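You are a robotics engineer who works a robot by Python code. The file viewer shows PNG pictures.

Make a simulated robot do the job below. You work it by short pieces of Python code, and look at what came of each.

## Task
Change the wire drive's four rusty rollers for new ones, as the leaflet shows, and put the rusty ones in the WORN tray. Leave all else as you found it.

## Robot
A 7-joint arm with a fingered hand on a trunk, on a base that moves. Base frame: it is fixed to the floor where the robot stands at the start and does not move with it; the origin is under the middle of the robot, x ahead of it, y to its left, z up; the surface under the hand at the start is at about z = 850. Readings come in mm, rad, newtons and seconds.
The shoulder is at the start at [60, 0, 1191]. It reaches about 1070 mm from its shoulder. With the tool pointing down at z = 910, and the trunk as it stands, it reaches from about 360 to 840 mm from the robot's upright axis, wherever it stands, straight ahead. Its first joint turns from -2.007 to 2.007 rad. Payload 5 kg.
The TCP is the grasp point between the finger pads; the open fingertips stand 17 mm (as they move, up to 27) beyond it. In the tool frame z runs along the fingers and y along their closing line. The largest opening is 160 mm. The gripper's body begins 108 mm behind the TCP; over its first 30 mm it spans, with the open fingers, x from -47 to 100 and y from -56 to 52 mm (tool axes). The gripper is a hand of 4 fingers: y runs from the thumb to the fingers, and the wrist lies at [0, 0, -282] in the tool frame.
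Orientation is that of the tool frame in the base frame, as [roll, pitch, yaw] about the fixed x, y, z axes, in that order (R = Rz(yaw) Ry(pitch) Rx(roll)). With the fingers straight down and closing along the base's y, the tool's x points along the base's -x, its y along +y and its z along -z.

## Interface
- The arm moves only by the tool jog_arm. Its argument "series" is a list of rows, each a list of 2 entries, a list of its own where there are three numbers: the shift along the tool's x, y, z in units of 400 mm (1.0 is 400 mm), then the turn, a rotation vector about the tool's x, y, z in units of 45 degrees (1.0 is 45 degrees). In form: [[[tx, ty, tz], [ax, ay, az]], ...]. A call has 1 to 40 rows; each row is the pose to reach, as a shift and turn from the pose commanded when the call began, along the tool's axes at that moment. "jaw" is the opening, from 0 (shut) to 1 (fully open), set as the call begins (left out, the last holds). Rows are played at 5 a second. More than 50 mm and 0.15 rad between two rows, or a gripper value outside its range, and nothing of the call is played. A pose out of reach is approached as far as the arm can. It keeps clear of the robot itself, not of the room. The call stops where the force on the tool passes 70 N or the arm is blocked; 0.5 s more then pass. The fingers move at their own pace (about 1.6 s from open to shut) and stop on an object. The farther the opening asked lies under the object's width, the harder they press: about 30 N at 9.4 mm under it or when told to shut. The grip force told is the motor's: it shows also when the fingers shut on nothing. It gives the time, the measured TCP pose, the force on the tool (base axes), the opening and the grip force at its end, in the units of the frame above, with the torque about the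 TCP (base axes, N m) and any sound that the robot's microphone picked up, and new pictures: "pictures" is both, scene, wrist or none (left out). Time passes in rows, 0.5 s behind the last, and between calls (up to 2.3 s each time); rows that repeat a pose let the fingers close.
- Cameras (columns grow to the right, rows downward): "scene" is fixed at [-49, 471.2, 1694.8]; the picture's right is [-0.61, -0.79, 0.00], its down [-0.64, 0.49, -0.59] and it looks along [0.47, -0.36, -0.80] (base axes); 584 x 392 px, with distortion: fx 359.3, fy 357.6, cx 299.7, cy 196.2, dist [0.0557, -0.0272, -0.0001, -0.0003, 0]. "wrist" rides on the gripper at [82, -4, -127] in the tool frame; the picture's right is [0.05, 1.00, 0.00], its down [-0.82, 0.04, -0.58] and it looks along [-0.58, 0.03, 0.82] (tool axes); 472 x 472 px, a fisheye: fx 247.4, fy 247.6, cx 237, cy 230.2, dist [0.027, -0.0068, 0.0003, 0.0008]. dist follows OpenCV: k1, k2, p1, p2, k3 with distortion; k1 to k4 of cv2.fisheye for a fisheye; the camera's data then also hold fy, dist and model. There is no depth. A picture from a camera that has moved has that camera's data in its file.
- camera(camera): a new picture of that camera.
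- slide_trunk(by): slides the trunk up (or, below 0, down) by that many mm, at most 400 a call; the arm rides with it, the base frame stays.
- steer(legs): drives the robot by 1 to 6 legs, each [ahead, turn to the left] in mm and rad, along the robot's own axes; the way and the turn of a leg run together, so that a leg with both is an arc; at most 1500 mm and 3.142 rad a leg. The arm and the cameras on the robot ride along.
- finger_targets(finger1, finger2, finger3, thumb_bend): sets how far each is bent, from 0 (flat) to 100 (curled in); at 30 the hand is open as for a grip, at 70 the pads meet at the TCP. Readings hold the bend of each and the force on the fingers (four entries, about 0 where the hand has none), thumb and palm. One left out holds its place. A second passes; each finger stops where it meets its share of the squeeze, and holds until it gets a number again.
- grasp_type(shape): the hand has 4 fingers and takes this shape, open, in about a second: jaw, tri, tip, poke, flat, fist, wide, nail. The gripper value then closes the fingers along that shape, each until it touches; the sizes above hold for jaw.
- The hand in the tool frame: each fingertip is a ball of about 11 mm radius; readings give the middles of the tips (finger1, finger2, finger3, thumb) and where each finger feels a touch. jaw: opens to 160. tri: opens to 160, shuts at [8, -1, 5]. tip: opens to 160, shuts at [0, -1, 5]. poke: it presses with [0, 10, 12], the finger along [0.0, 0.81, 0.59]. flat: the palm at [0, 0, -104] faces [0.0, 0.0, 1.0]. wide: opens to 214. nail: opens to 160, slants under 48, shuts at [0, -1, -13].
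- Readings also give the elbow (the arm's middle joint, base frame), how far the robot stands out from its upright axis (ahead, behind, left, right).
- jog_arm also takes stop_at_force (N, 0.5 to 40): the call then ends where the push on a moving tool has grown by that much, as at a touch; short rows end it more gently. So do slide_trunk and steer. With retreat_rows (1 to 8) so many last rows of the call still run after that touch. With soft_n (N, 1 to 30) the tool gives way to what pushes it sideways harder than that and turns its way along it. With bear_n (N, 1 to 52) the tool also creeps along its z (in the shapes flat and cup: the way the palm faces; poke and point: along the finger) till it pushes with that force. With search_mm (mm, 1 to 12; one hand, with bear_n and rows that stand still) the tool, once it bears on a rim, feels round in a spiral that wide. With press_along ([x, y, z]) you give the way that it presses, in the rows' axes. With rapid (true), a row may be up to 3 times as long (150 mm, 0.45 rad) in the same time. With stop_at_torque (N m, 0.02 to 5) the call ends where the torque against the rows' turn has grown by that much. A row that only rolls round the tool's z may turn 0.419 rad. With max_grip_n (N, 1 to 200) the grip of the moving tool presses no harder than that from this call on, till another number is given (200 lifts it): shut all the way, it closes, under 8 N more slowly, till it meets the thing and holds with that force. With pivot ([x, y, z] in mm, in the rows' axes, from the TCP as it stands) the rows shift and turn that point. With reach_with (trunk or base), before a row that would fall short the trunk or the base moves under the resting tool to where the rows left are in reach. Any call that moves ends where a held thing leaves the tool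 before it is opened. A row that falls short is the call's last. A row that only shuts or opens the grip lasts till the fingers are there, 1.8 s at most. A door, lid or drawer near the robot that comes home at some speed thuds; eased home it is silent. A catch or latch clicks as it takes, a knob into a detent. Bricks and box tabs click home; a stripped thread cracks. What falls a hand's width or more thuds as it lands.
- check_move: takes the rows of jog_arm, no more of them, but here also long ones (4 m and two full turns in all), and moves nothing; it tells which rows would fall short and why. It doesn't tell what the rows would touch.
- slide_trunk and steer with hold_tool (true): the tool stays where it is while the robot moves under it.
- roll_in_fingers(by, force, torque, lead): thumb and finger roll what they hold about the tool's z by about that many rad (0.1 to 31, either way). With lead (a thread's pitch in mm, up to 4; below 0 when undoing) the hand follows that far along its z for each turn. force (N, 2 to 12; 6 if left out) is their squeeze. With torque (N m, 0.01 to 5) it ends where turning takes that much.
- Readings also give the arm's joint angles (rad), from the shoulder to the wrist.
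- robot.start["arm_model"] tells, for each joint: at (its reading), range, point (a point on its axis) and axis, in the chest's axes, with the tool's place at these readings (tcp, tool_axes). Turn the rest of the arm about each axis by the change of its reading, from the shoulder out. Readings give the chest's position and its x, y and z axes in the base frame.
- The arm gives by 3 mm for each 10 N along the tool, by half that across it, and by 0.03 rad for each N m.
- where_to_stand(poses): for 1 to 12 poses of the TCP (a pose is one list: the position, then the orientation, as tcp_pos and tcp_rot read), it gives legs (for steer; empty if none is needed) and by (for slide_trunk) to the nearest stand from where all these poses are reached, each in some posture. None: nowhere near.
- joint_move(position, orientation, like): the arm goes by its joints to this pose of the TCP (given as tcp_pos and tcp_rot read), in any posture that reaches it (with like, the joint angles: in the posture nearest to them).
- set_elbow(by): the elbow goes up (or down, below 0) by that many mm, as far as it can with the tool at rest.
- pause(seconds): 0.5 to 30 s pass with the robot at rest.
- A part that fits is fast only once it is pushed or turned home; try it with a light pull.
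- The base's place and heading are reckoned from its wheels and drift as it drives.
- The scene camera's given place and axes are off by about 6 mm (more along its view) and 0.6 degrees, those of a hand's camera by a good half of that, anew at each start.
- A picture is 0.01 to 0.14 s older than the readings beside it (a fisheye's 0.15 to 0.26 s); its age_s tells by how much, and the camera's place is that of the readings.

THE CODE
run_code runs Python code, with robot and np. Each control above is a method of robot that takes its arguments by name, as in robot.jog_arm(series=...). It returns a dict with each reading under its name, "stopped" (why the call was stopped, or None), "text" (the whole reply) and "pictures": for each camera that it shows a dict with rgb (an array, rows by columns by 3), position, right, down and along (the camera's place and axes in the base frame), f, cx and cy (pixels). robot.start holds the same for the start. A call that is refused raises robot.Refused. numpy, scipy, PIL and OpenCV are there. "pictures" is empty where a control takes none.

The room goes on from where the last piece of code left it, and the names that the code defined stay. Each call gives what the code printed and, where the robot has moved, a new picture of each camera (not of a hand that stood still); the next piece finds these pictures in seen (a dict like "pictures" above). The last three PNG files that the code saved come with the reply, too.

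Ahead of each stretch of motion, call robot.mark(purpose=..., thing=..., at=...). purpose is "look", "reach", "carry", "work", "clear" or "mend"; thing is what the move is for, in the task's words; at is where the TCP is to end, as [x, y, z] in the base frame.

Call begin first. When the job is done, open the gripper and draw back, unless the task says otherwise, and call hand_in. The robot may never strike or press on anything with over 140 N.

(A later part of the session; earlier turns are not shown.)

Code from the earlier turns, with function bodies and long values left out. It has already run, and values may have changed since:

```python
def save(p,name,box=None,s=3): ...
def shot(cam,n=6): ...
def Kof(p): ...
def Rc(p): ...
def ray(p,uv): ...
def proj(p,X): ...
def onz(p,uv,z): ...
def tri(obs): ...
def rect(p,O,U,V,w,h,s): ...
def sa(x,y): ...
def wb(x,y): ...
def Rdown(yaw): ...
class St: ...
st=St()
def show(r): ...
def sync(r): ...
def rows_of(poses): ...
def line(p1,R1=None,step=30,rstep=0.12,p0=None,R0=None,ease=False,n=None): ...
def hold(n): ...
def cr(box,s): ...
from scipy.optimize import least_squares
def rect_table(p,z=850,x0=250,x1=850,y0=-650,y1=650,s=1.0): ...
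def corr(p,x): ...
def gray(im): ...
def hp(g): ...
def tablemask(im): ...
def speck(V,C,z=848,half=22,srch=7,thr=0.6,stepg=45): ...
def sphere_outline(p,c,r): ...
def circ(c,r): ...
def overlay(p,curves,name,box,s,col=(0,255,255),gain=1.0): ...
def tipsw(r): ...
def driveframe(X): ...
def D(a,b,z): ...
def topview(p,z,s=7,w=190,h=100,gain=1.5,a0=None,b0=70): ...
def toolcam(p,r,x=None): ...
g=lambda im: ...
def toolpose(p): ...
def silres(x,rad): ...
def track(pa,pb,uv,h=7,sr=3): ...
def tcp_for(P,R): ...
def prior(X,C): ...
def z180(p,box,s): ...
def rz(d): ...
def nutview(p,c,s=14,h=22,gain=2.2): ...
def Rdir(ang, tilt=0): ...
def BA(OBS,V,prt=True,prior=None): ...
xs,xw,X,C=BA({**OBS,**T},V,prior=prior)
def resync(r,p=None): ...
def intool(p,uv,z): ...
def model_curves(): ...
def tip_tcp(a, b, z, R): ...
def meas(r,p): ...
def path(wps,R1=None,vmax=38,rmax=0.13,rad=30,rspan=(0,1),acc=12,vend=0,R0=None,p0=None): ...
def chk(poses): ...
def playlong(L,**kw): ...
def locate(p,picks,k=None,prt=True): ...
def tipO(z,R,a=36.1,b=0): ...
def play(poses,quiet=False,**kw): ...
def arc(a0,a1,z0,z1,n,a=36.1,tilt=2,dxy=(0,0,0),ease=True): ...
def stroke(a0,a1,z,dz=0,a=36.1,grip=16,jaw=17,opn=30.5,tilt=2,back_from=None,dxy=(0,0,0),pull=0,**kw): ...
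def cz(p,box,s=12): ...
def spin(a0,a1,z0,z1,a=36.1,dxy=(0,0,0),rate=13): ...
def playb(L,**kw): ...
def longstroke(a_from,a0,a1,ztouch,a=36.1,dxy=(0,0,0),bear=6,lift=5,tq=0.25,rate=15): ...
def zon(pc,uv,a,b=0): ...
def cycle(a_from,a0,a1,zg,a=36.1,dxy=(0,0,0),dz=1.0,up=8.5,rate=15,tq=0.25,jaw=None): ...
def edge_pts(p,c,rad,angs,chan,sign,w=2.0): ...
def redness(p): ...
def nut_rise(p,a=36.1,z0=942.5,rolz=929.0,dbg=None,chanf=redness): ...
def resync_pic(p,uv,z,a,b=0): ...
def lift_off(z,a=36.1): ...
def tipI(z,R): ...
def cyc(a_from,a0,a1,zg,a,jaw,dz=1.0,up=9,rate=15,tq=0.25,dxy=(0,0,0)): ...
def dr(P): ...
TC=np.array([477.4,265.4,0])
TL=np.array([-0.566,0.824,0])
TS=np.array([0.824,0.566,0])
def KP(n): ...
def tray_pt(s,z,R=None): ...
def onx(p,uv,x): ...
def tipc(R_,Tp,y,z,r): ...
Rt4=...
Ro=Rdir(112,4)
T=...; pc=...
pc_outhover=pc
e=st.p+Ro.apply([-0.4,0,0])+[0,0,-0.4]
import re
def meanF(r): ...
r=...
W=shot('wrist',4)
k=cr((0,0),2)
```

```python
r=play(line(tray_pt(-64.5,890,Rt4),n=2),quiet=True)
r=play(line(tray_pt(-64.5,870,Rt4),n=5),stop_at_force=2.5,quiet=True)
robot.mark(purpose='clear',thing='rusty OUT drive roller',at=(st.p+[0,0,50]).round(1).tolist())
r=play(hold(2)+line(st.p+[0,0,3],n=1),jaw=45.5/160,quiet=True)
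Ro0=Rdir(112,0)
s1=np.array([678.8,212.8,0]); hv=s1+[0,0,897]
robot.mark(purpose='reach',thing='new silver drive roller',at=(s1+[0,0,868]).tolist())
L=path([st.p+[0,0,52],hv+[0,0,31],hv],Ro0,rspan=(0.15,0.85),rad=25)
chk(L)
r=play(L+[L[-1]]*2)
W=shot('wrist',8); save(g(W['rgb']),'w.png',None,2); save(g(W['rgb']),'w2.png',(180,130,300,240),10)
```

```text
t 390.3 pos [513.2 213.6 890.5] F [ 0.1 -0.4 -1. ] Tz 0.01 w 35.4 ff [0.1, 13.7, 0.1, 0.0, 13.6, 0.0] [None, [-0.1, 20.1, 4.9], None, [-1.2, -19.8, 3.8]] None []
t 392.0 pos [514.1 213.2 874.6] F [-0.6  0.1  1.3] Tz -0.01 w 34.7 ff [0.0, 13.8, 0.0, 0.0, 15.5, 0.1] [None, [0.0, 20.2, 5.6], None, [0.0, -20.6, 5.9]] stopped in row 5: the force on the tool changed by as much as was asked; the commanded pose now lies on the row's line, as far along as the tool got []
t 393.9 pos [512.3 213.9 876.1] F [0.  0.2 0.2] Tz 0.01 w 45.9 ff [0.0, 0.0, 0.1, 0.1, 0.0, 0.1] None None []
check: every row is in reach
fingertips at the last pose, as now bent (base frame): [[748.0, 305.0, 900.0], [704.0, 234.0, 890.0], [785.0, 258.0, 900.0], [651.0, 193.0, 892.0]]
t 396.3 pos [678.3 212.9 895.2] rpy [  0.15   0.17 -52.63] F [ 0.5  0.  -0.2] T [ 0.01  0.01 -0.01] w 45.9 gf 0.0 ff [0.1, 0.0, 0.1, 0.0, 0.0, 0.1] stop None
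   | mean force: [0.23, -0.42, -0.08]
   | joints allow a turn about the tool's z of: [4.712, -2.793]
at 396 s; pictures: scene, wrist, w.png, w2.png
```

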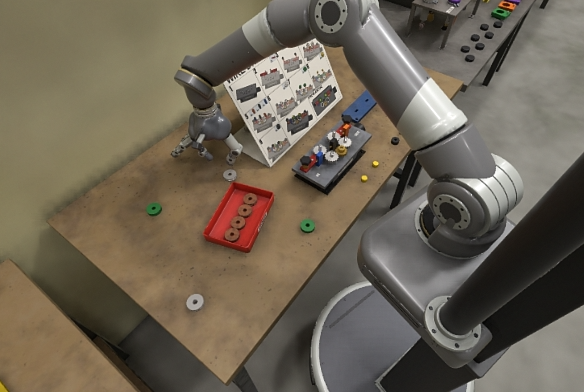

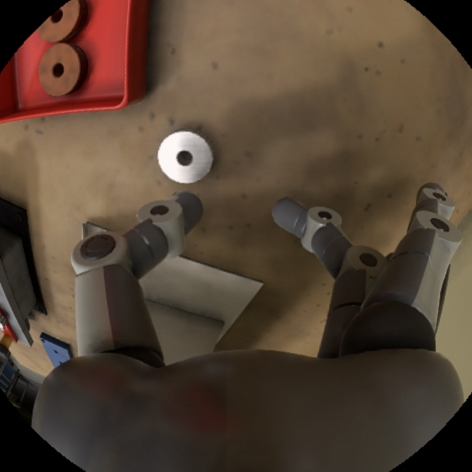

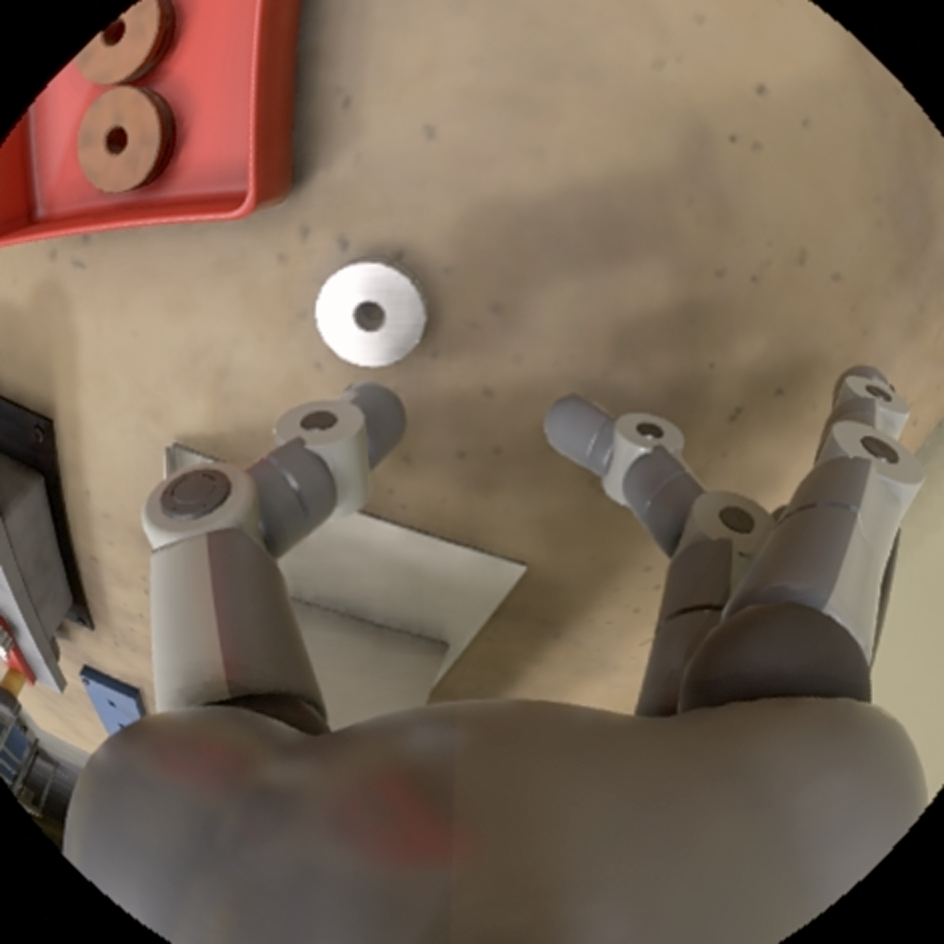

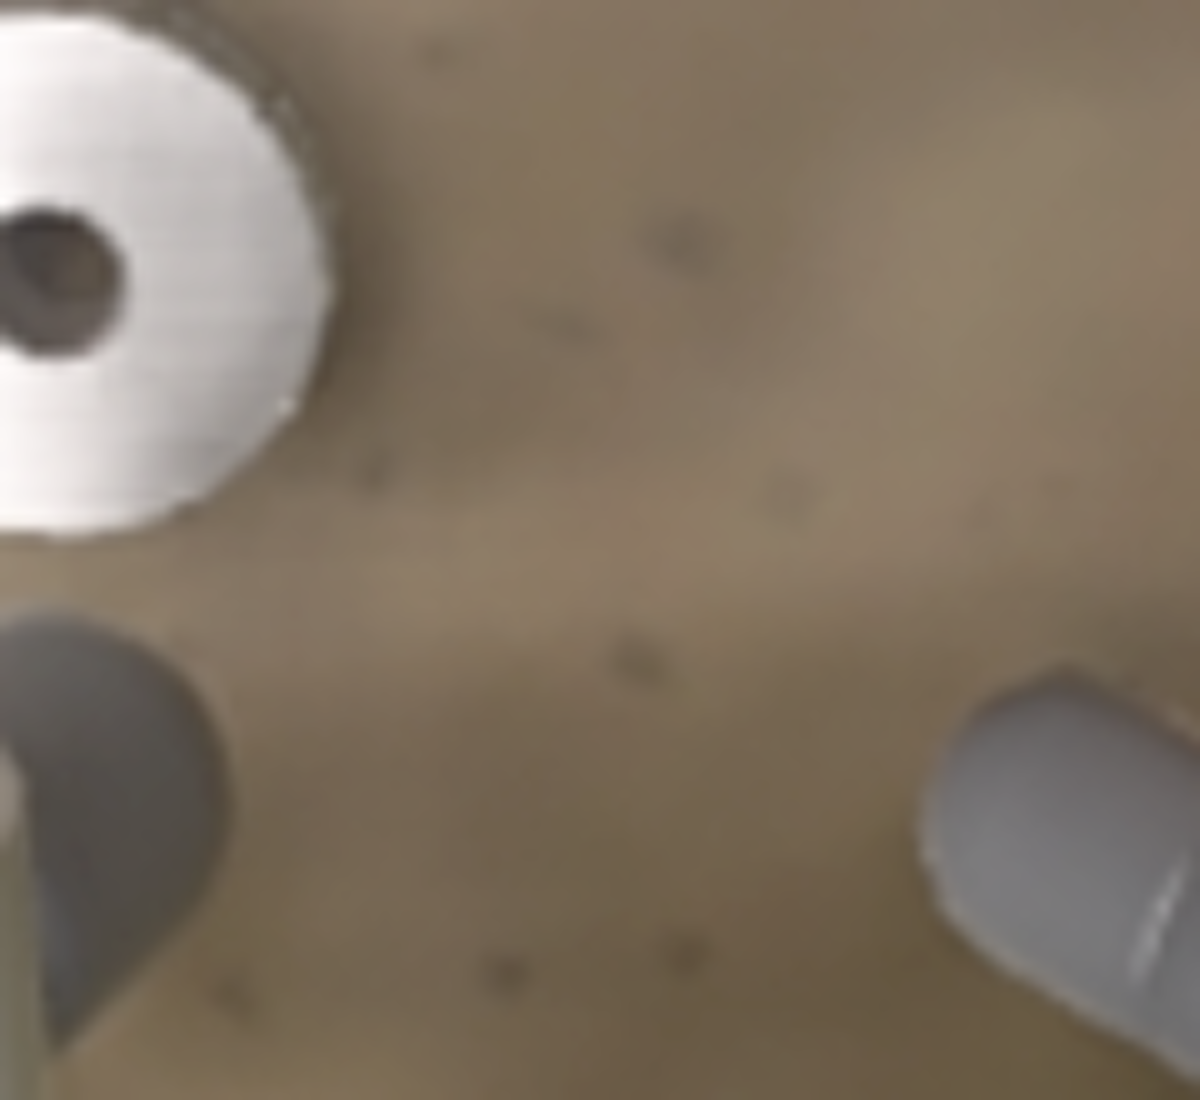

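```python
S=shot('scene',6); Sc=corr(S,xs)
print('old px->',onz(Sc,np.array([220.2,165.3]),862),'new px->',onz(Sc,np.array([229.5,174.5]),862), proj(Sc,np.array([678.8,212.8,862])))
k=cr((0,0),2); print(intool(W,k(369.5,316),862))
save(g(S['rgb']),'s.png',(160,110,300,260),8)
print(st.last['text'])
```

```text
old px-> [675.86 213.8  862.  ] new px-> [626.79 210.48 862.  ] [220.01 164.55]
(array([631.98, 210.52, 862.  ]), array([ 25.7 , -38.72,  32.92]))
time_s: 396.3
tcp_pos: [678.3, 212.9, 895.2]
tcp_rot: [3.139, -0.003, 2.223]
contact_force: [0.5, 0.0, -0.2]
mean force: [0.23, -0.42, -0.08]
ft_torque: [0.01, 0.01, -0.01]
width: 45.9
gripper_force: 0.0
shape: tip
bend: [2.0, 59.0, 3.0, 58.0]
finger forces: [0.1, 0.0, 0.1, 0.0, 0.0, 0.1]
fingertips: [[30.6, 124.0, -15.6], [-0.3, 32.7, 6.4], [-30.0, 122.5, -13.5], [0.1, -35.2, 3.7]]
joint angles: [-0.019, 0.97, 0.506, 1.365, -0.815, 1.101, -0.302]
elbow: [395.8, 23.1, 1382.1]
joints allow a turn about the tool's z of: [4.712, -2.793]
trunk travel left (down, up): [-800.0, 190.0]
robot x, y, heading: [-0.8, -3.1, 0.0]
stands out: [813.0, 302.0, 345.0, 345.0]
chest position: [0.1, 0.1, 1190.5]
chest axes: [[1.0, 0.0, -0.0002], [0.0, 1.0, 0.0], [0.0002, 0.0, 1.0]]
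at 396 s; pictures: s.png
```

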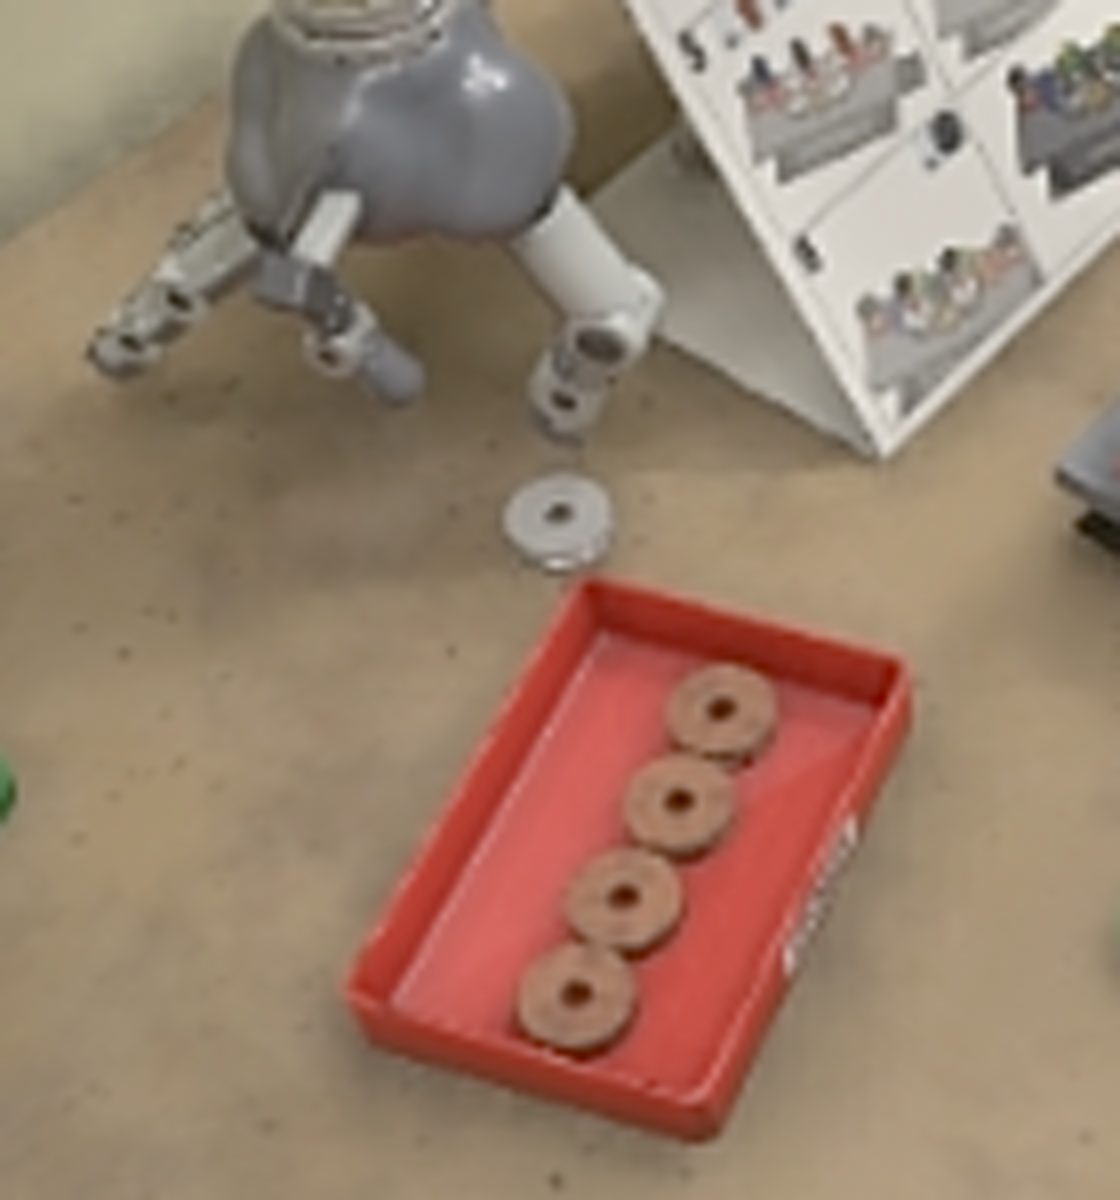

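```python
from scipy.ndimage import map_coordinates, gaussian_filter
def toolcam(p):
    """camera with the tool frame as its world"""
    p0=corr(p,xw); tp,R_=toolpose(p); q=dict(p0); q['position']=R_.inv().apply(p0['position']-tp)
    for n in('right','down','along'): q[n]=R_.inv().apply(p0[n])
    return q
def fitc(pcam,c,z,r0,dr_=2.5,angs=None,sign=0,ch=None,free=True):
    im=pcam['rgb'].astype(float); im=im.mean(2) if ch is None else im@np.array(ch,float)
    angs=np.radians(np.arange(0,360,6) if angs is None else angs); c=np.array(c,float)
    for it in range(3):
        rr=np.arange(r0-dr_,r0+dr_+.01,.1); E=[]
        for a in angs:
            P=np.c_[c[0]+rr*np.cos(a),c[1]+rr*np.sin(a),np.full(len(rr),z)]; uv=proj(pcam,P)
            pr=map_coordinates(im,[uv[:,1],uv[:,0]],order=3,mode='nearest'); gq=np.gradient(gaussian_filter(pr,2)); gq=np.abs(gq) if sign==0 else sign*gq
            E.append(P[np.argmax(gq[2:-2])+2,:2])
        E=np.array(E)
        s=least_squares(lambda x:np.linalg.norm(E-x[:2],axis=1)-(x[2] if free else r0),np.r_[c,r0],loss='soft_l1',f_scale=.15); c=s.x[:2]
    res=np.linalg.norm(E-c,axis=1)-(s.x[2] if free else r0)
    return np.r_[c,s.x[2],np.median(abs(res))]
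q=toolcam(W)
for z in(32,34,36): print(z,fitc(q,(25,-39),z,20,sign=-1),fitc(q,(25,-39),z,5.3,sign=1))
```

```text
32 [ 25.95 -38.8   19.34   0.13] [ 25.88 -38.78   5.74   0.05]
34 [ 25.25 -39.22  19.59   0.11] [ 25.19 -39.22   5.81   0.09]
36 [ 24.56 -39.67  19.82   0.12] [ 24.49 -39.65   5.88   0.08]
at 396 s; pictures: none, as the robot has not moved
```

```python
print('rusty ref',fitc(pc_outhover,D(36.1,0,0)[:2],940,20,ch=(1,0,-1),sign=-1,angs=np.arange(0,360,6)),D(36.1,0,0))
e=st.p+st.R.apply([25.0,-39.0,0]); e[2]=876
robot.mark(purpose='reach',thing='new silver drive roller',at=[round(e[0],1),round(e[1],1),868])
L=path([np.r_[e[:2],890],e],rad=8,vmax=25,acc=8)
r=play(L,quiet=True)
r=play(line(np.r_[e[:2],865],n=5),stop_at_force=2)
W=shot('wrist',8); save(g(W['rgb']),'w2.png',(180,160,300,260),10)
q=toolcam(W)
for z in(6,7,8): print(z,fitc(q,(0,0),z,20,sign=-1),fitc(q,(0,0),z,5.8,sign=1))
print(r['fingertips'],st.p)
```

```text
rusty ref [ 473.28 -108.3    19.68    0.25] [ 474.   -108.68    0.  ]
t 397.7 pos [631.7 211.9 875.8] F [-0.3  0.  -0.4] Tz -0.01 w 45.9 ff [0.0, 0.0, 0.1, 0.0, 0.0, 0.0] None None []
t 399.2 pos [633.2 211.8 867.7] rpy [  0.03  -0.06 -52.69] F [0.1 0.  0.1] T [ 0.04 -0.03 -0.01] w 46.2 gf 0.0 ff [0.0, 0.8, 0.0, 0.0, 0.0, 0.1] stop stopped in row 5: the force on the tool changed by as much as was asked; the commanded pose now lies on the row's line, as far along as the tool got
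   | touch: [-, [-0.9, 31.9, 18.4], -, -]
   | joints allow a turn about the tool's z of: [4.712, -2.967]
   | stopped in row 5: the force on the tool changed by as much as was asked; the commanded pose now lies on the row's line, as far along as the tool got
6 [ 1.2  -0.61 19.51  0.11] [ 1.24 -0.8   5.58  0.13]
7 [ 0.61 -0.6  19.64  0.14] [ 0.66 -0.79  5.63  0.13]
8 [ 0.02 -0.58 19.79  0.12] [ 0.06 -0.77  5.66  0.14]
[[30.6, 124.0, -15.6], [-0.3, 32.7, 6.4], [-30.0, 122.5, -13.5], [0.1, -35.2, 3.7]] [632.64 208.92 867.64]
at 399 s; pictures: scene, wrist, w2.png
```

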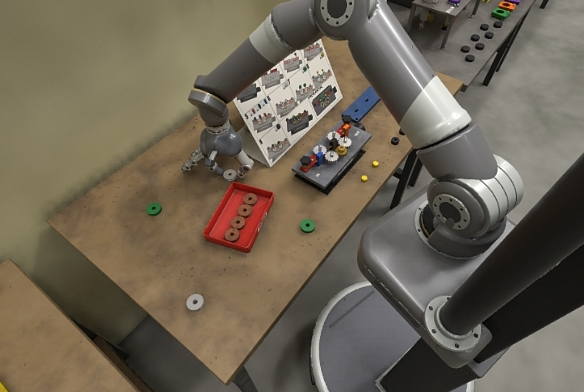

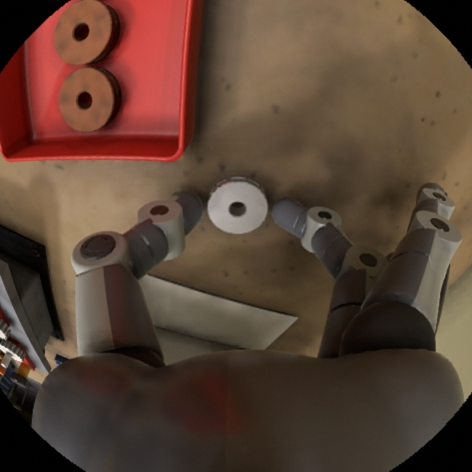

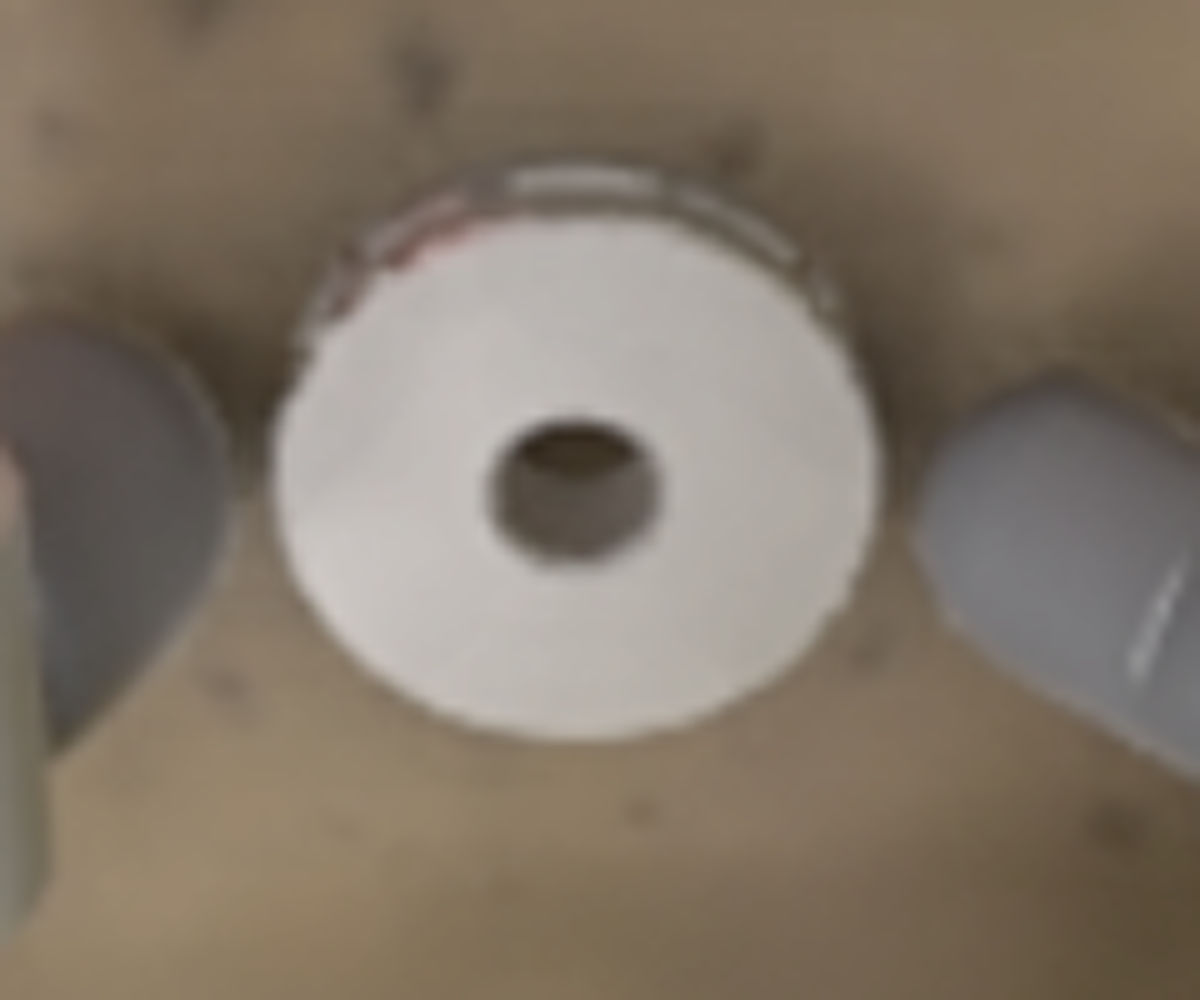

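```python
R1=Rdir(112,1)
e=st.p+st.R.apply([0.5,0,0])+[0,0,-1.3]
r=play([(e,R1)]*5,jaw=30/160,max_grip_n=14)
Wg=shot('wrist',6); q=toolcam(Wg)
sec=np.r_[np.arange(-60,61,5),np.arange(120,241,5)]
print('gripped',fitc(q,(0,0),6.5,19.7,sign=-1,angs=sec),fitc(q,(0,0),6.5,5.6,sign=1),r['fingertips'])
save(g(Wg['rgb']),'w2.png',(180,160,300,260),10)
```

```text
t 400.7 pos [632.6 209.1 868.2] rpy [  0.55   0.06 -52.57] F [-1.5 -1.2  3.4] T [-0.07  0.15  0.02] w 36.1 gf 14.1 ff [0.1, 10.1, 0.1, 0.0, 13.4, 0.1] stop None
   | mean force: [-0.87, -0.91, 3.21]
   | touch: [-, [1.0, 18.4, 6.2], -, [0.1, -23.1, 9.0]]
   | joints allow a turn about the tool's z of: [4.712, -2.967]
gripped [ 0.39 -1.53 19.69  0.1 ] [ 0.14 -1.63  5.76  0.14] [[30.1, 108.7, -3.1], [-0.5, 25.6, 5.7], [-29.1, 110.4, -3.3], [0.0, -29.3, 3.1]]
at 401 s; pictures: scene, wrist, w2.png
```

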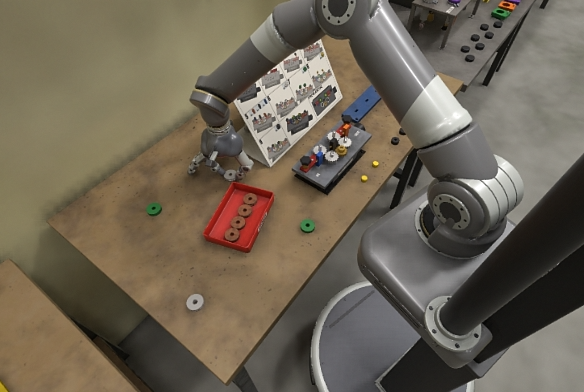

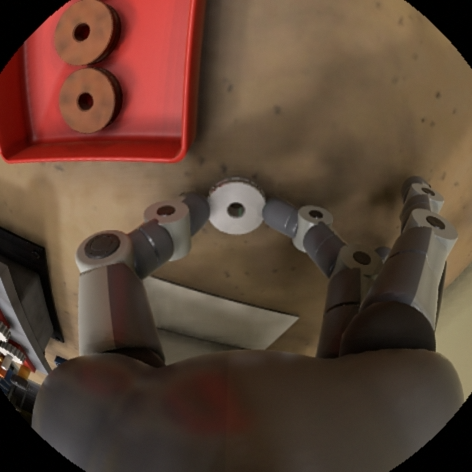

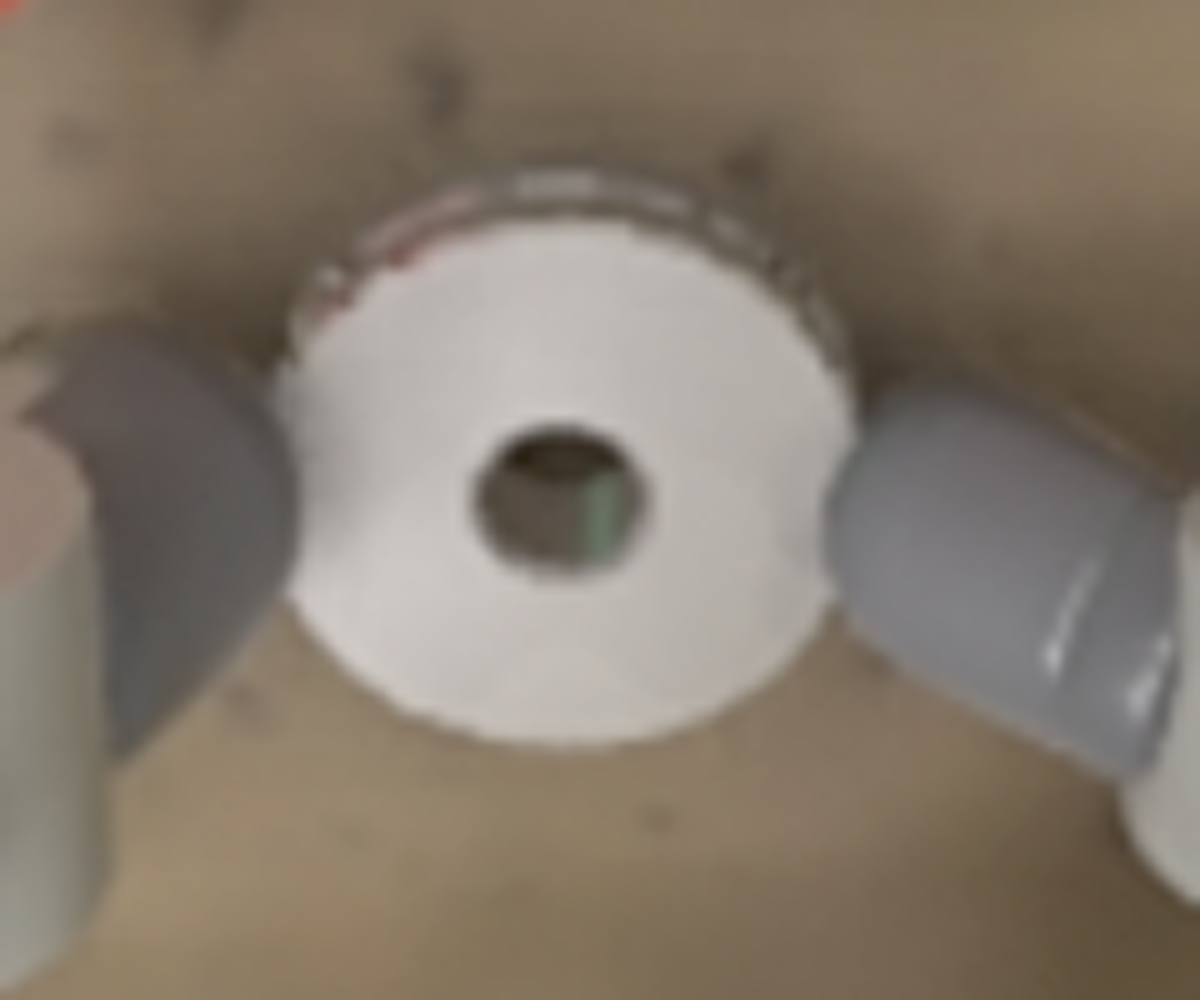

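```python
Rs=Rdir(112,0.7)
robot.mark(purpose='carry',thing='new silver drive roller to the OUT shaft',at=D(36.1,0,948.5).round(1).tolist())
r=play(line(st.p+[0,0,22],n=4),quiet=True)
if r['width']>33 and min(r['finger forces'][1],r['finger forces'][4])>6:
    hv=D(36.1,0,975)
    L=path([st.p+[0,0,45],D(-200,105,995),hv+[0,0,20],hv],Rs,rad=45,vmax=34,acc=10)
    r=play(L+[L[-1]]*2)
W=shot('wrist',10); save(g(W['rgb']),'w2.png',(130,70,390,270),5)
q=toolcam(W)
print('held',fitc(q,(0,0),6.5,19.7,sign=-1,angs=sec),fitc(q,(0,0),6.5,5.6,sign=1),r['fingertips'])
```

```text
t 401.9 pos [630.6 210.9 888.9] F [ 0.6 -0.5 -0.8] Tz -0.04 w 35.2 ff [0.0, 10.8, 0.0, 0.0, 10.0, 0.1] [None, [-0.1, 18.1, 7.3], None, [0.3, -19.6, 7.2]] None []
t 404.8 pos [496.   30.8 996.2] rpy [  0.89  -0.17 -52.4 ] F [-0.2  0.1  0.3] T [ 0.05 -0.02 -0.04] w 29.2 gf 0.0 ff [0.1, 0.0, 0.1, 0.0, 0.0, 0.0] stop stopped in row 13: the held thing left the tool; the commanded pose is now the measured one
   | joints allow a turn about the tool's z of: [3.84, -2.793]
   | stopped in row 13: the held thing left the tool; the commanded pose is now the measured one
held [ 1.46 -0.96 19.71  1.11] [-0.23  0.51  3.96  0.5 ] [[30.3, 122.3, -13.0], [0.5, 25.0, 7.2], [-29.8, 118.5, -9.1], [-0.4, -27.2, 4.0]]
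at 405 s; pictures: scene, wrist, w2.png
```

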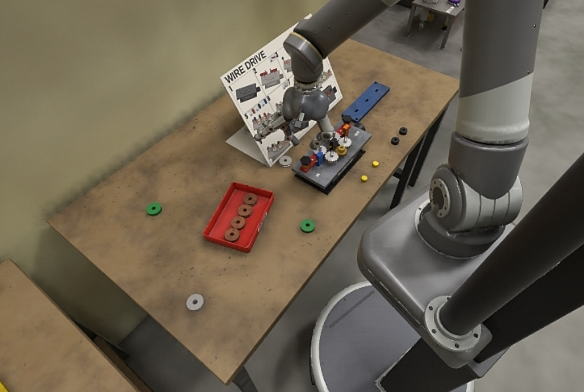

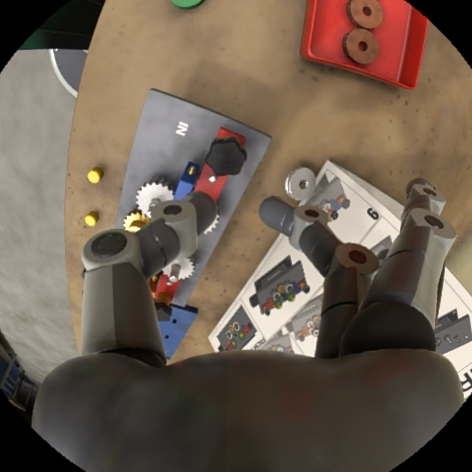

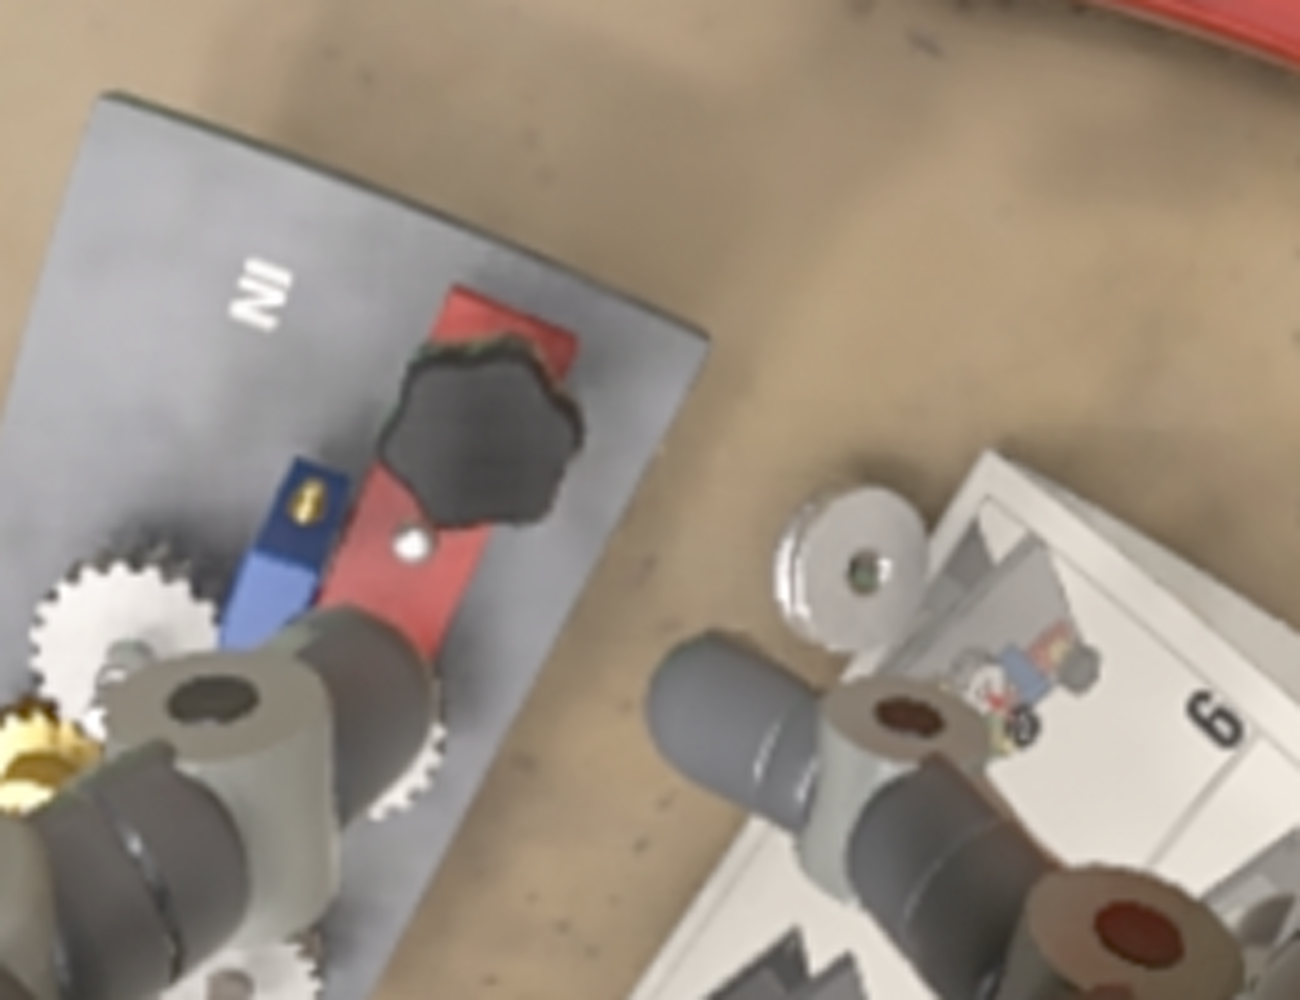

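```python
print(st.last['text'])
S=shot('scene',6); W=shot('wrist',8)
save(g(S['rgb']),'s.png',(200,90,400,230),6); save(g(W['rgb']),'w.png',None,2); save(g(W['rgb']),'w2.png',(260,145,350,225),12)
```

```text
time_s: 404.8
tcp_pos: [496.0, 30.8, 996.2]
tcp_rot: [3.126, 0.003, 2.227]
contact_force: [-0.2, 0.1, 0.3]
ft_torque: [0.05, -0.02, -0.04]
width: 29.2
gripper_force: 0.0
shape: tip
bend: [3.0, 63.0, 6.0, 63.0]
finger forces: [0.1, 0.0, 0.1, 0.0, 0.0, 0.0]
fingertips: [[30.3, 122.3, -13.0], [0.5, 25.0, 7.2], [-29.8, 118.5, -9.1], [-0.4, -27.2, 4.0]]
joint angles: [0.515, 0.351, 0.653, 2.147, -0.529, 0.84, -0.534]
elbow: [212.7, -58.4, 1545.8]
joints allow a turn about the tool's z of: [3.84, -2.793]
trunk travel left (down, up): [-800.0, 190.0]
robot x, y, heading: [-0.8, -3.1, 0.0]
stands out: [627.0, 302.0, 345.0, 345.0]
chest position: [-0.1, 0.1, 1190.6]
chest axes: [[1.0, 0.0001, 0.0], [-0.0001, 1.0, 0.0001], [0.0, -0.0001, 1.0]]
stopped in row 13: the held thing left the tool; the commanded pose is now the measured one
at 405 s; pictures: s.png, w.png, w2.png
```

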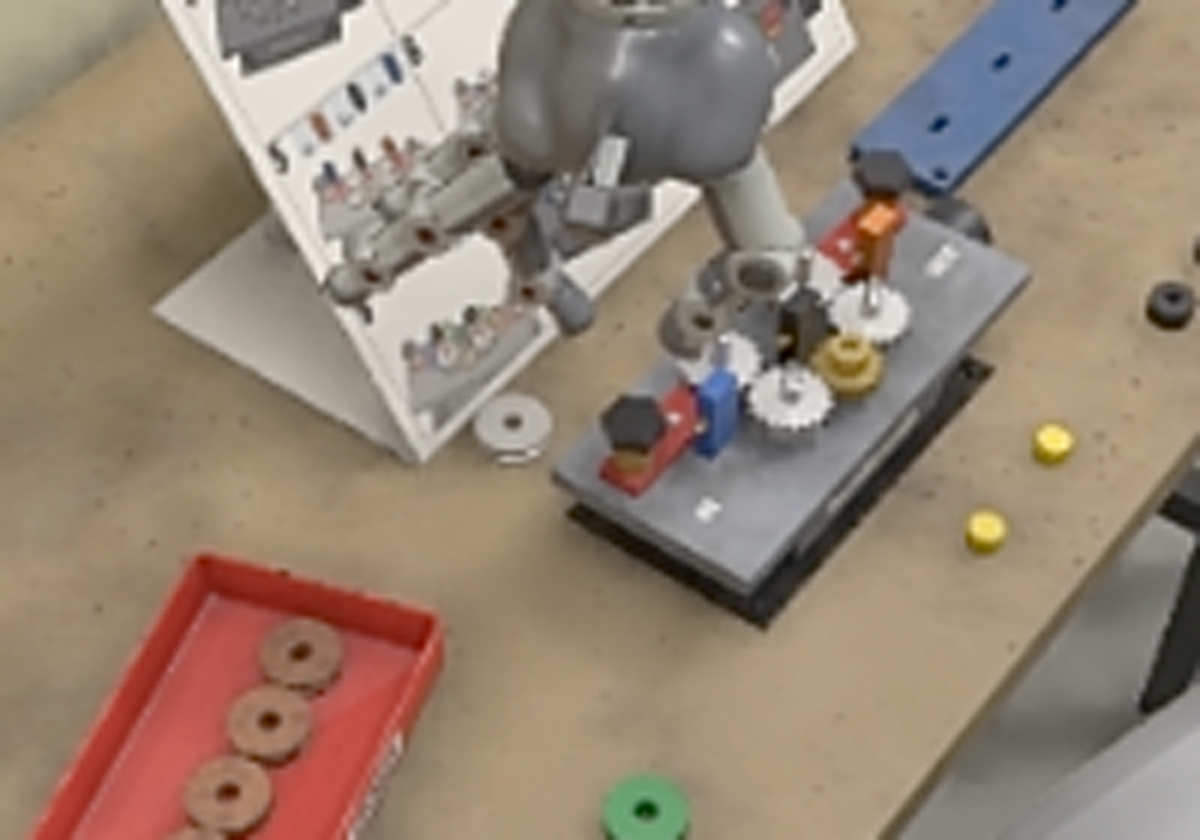

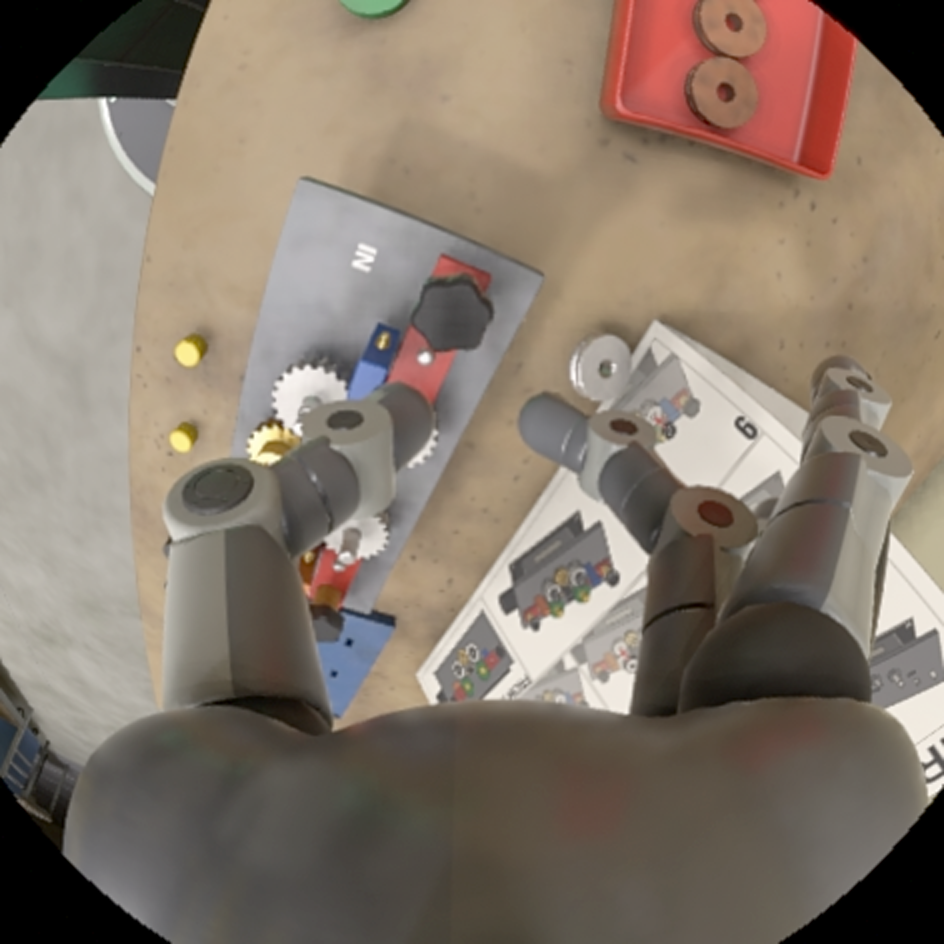

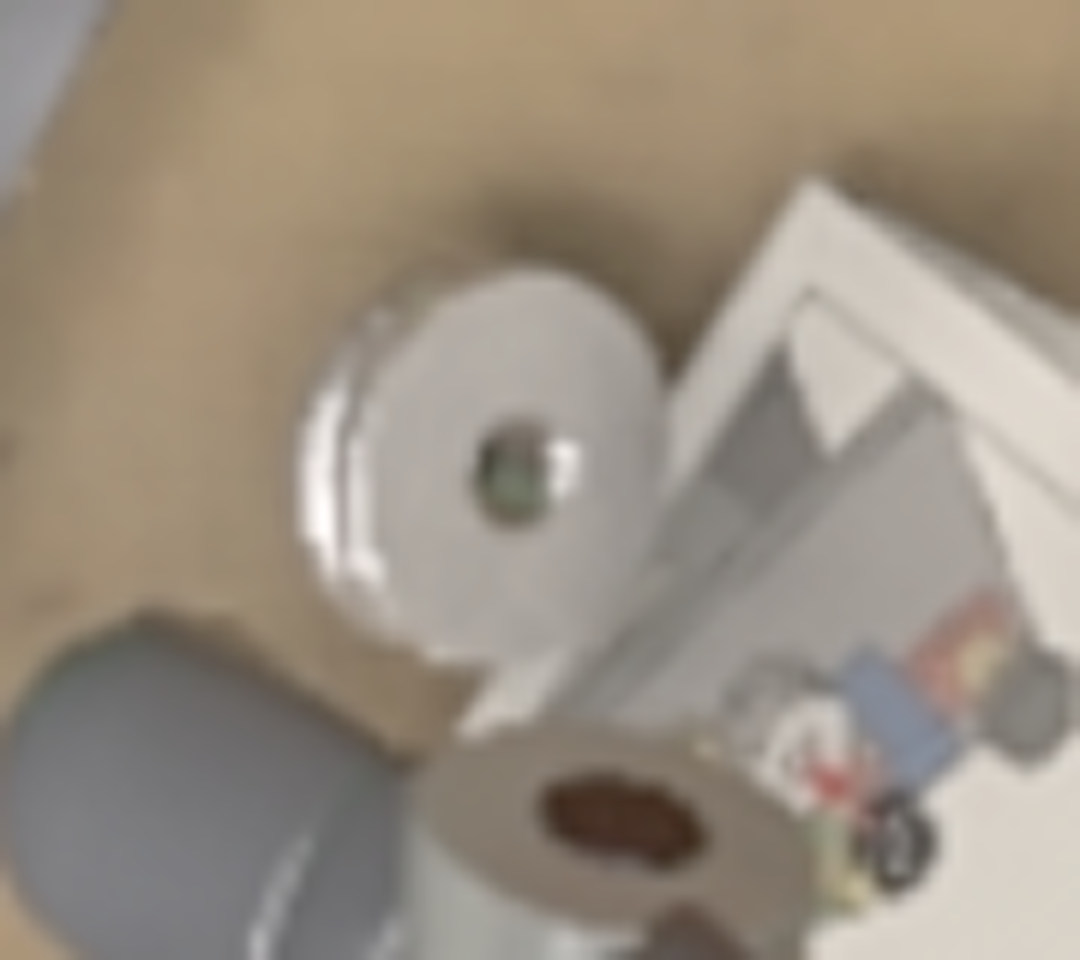

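```python
k=cr((260,145),12)
k2=cr((0,0),2)
T,R,pc=locate(W,{'IN':(364,257),(-129,60,911.7):(543,275),(-129,-41,911.7):(303,181),'pinO':(348,549)},k2)
P=onz(pc,np.array(k(527,473)),861.5); print(P,dr(P)); Ps=onz(corr(S,xs),np.array(cr((200,90),6)(513,422)),861.5); print(Ps,dr(Ps))
print('leaflet',dr(onz(pc,np.array(k(812,178)),850)),dr(onz(pc,np.array(k(465,730)),850)))
s1=P.copy()
robot.mark(purpose='mend',thing='dropped silver drive roller',at=[round(P[0],1),round(P[1],1),855])
r=robot.grasp_type(shape='nail'); show(r); print(r['fingertips'],r['bend'])
```

```text
res [[4.7, 0.7], [-8.0, -2.7], [2.0, -2.0], [1.4, 5.1]] 
tool [491.62  29.6  991.5 ] drive uv [-92.47  53.87] pic [494.97  28.68 995.7 ] true-cmd [-3.2 -1.  -3.5] rpy [  0.01  -1.55 -51.45]
[576.79  49.27 861.5 ] [-88.71 141.2  861.5 ]
[573.18  42.02 861.5 ] [-82.68 135.78 861.5 ]
leaflet [-126.84  154.82  850.  ] [-55.86 157.91 850.  ]
t 405.7 pos [496.   31.  996.1] rpy [  0.89  -0.06 -52.4 ] F [ 0.4  0.4 -0.1] T [ 0.05  0.   -0.03] w 159.1 gf 0.0 ff [0.0, 0.0, 0.1, 0.0, 0.0, 0.1] stop None
[[29.7, 124.6, -15.2], [0.1, 87.9, 7.2], [-30.0, 124.5, -15.1], [-0.1, -88.8, 5.8]] [1.0, 31.0, 2.0, 31.0]
at 406 s; pictures: scene, wrist
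```

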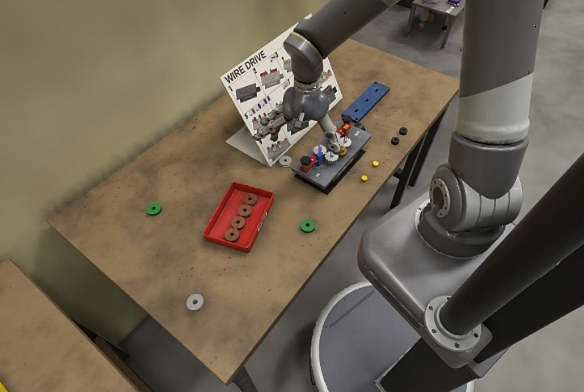

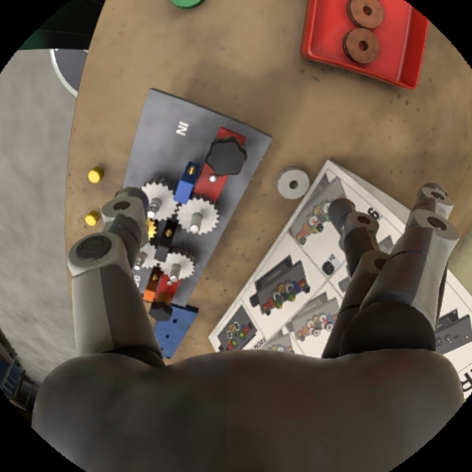

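```python
W=shot('wrist',8); save(g(W['rgb']),'w2.png',(120,80,360,300),5)
pc=corr(W,xw)
P=onz(pc,np.array([293.3,184.3]),861.5); c=fitc(pc,P[:2],861.5,5.6,sign=1); print(c,dr(np.r_[c[:2],861.5]))
c=fitc(pc,c[:2],861.5,19.7,ch=(-1,0,1),sign=-1); print(c)
im=overlay(pc,model_curves(),'ov.png',(120,80,360,300),5,gain=1.5)
```

```text
[573.01  42.47   5.51   0.11] [-83.16 135.74 861.5 ]
[570.63  43.42  21.03   0.45]
at 406 s; pictures: w2.png, ov.png
```

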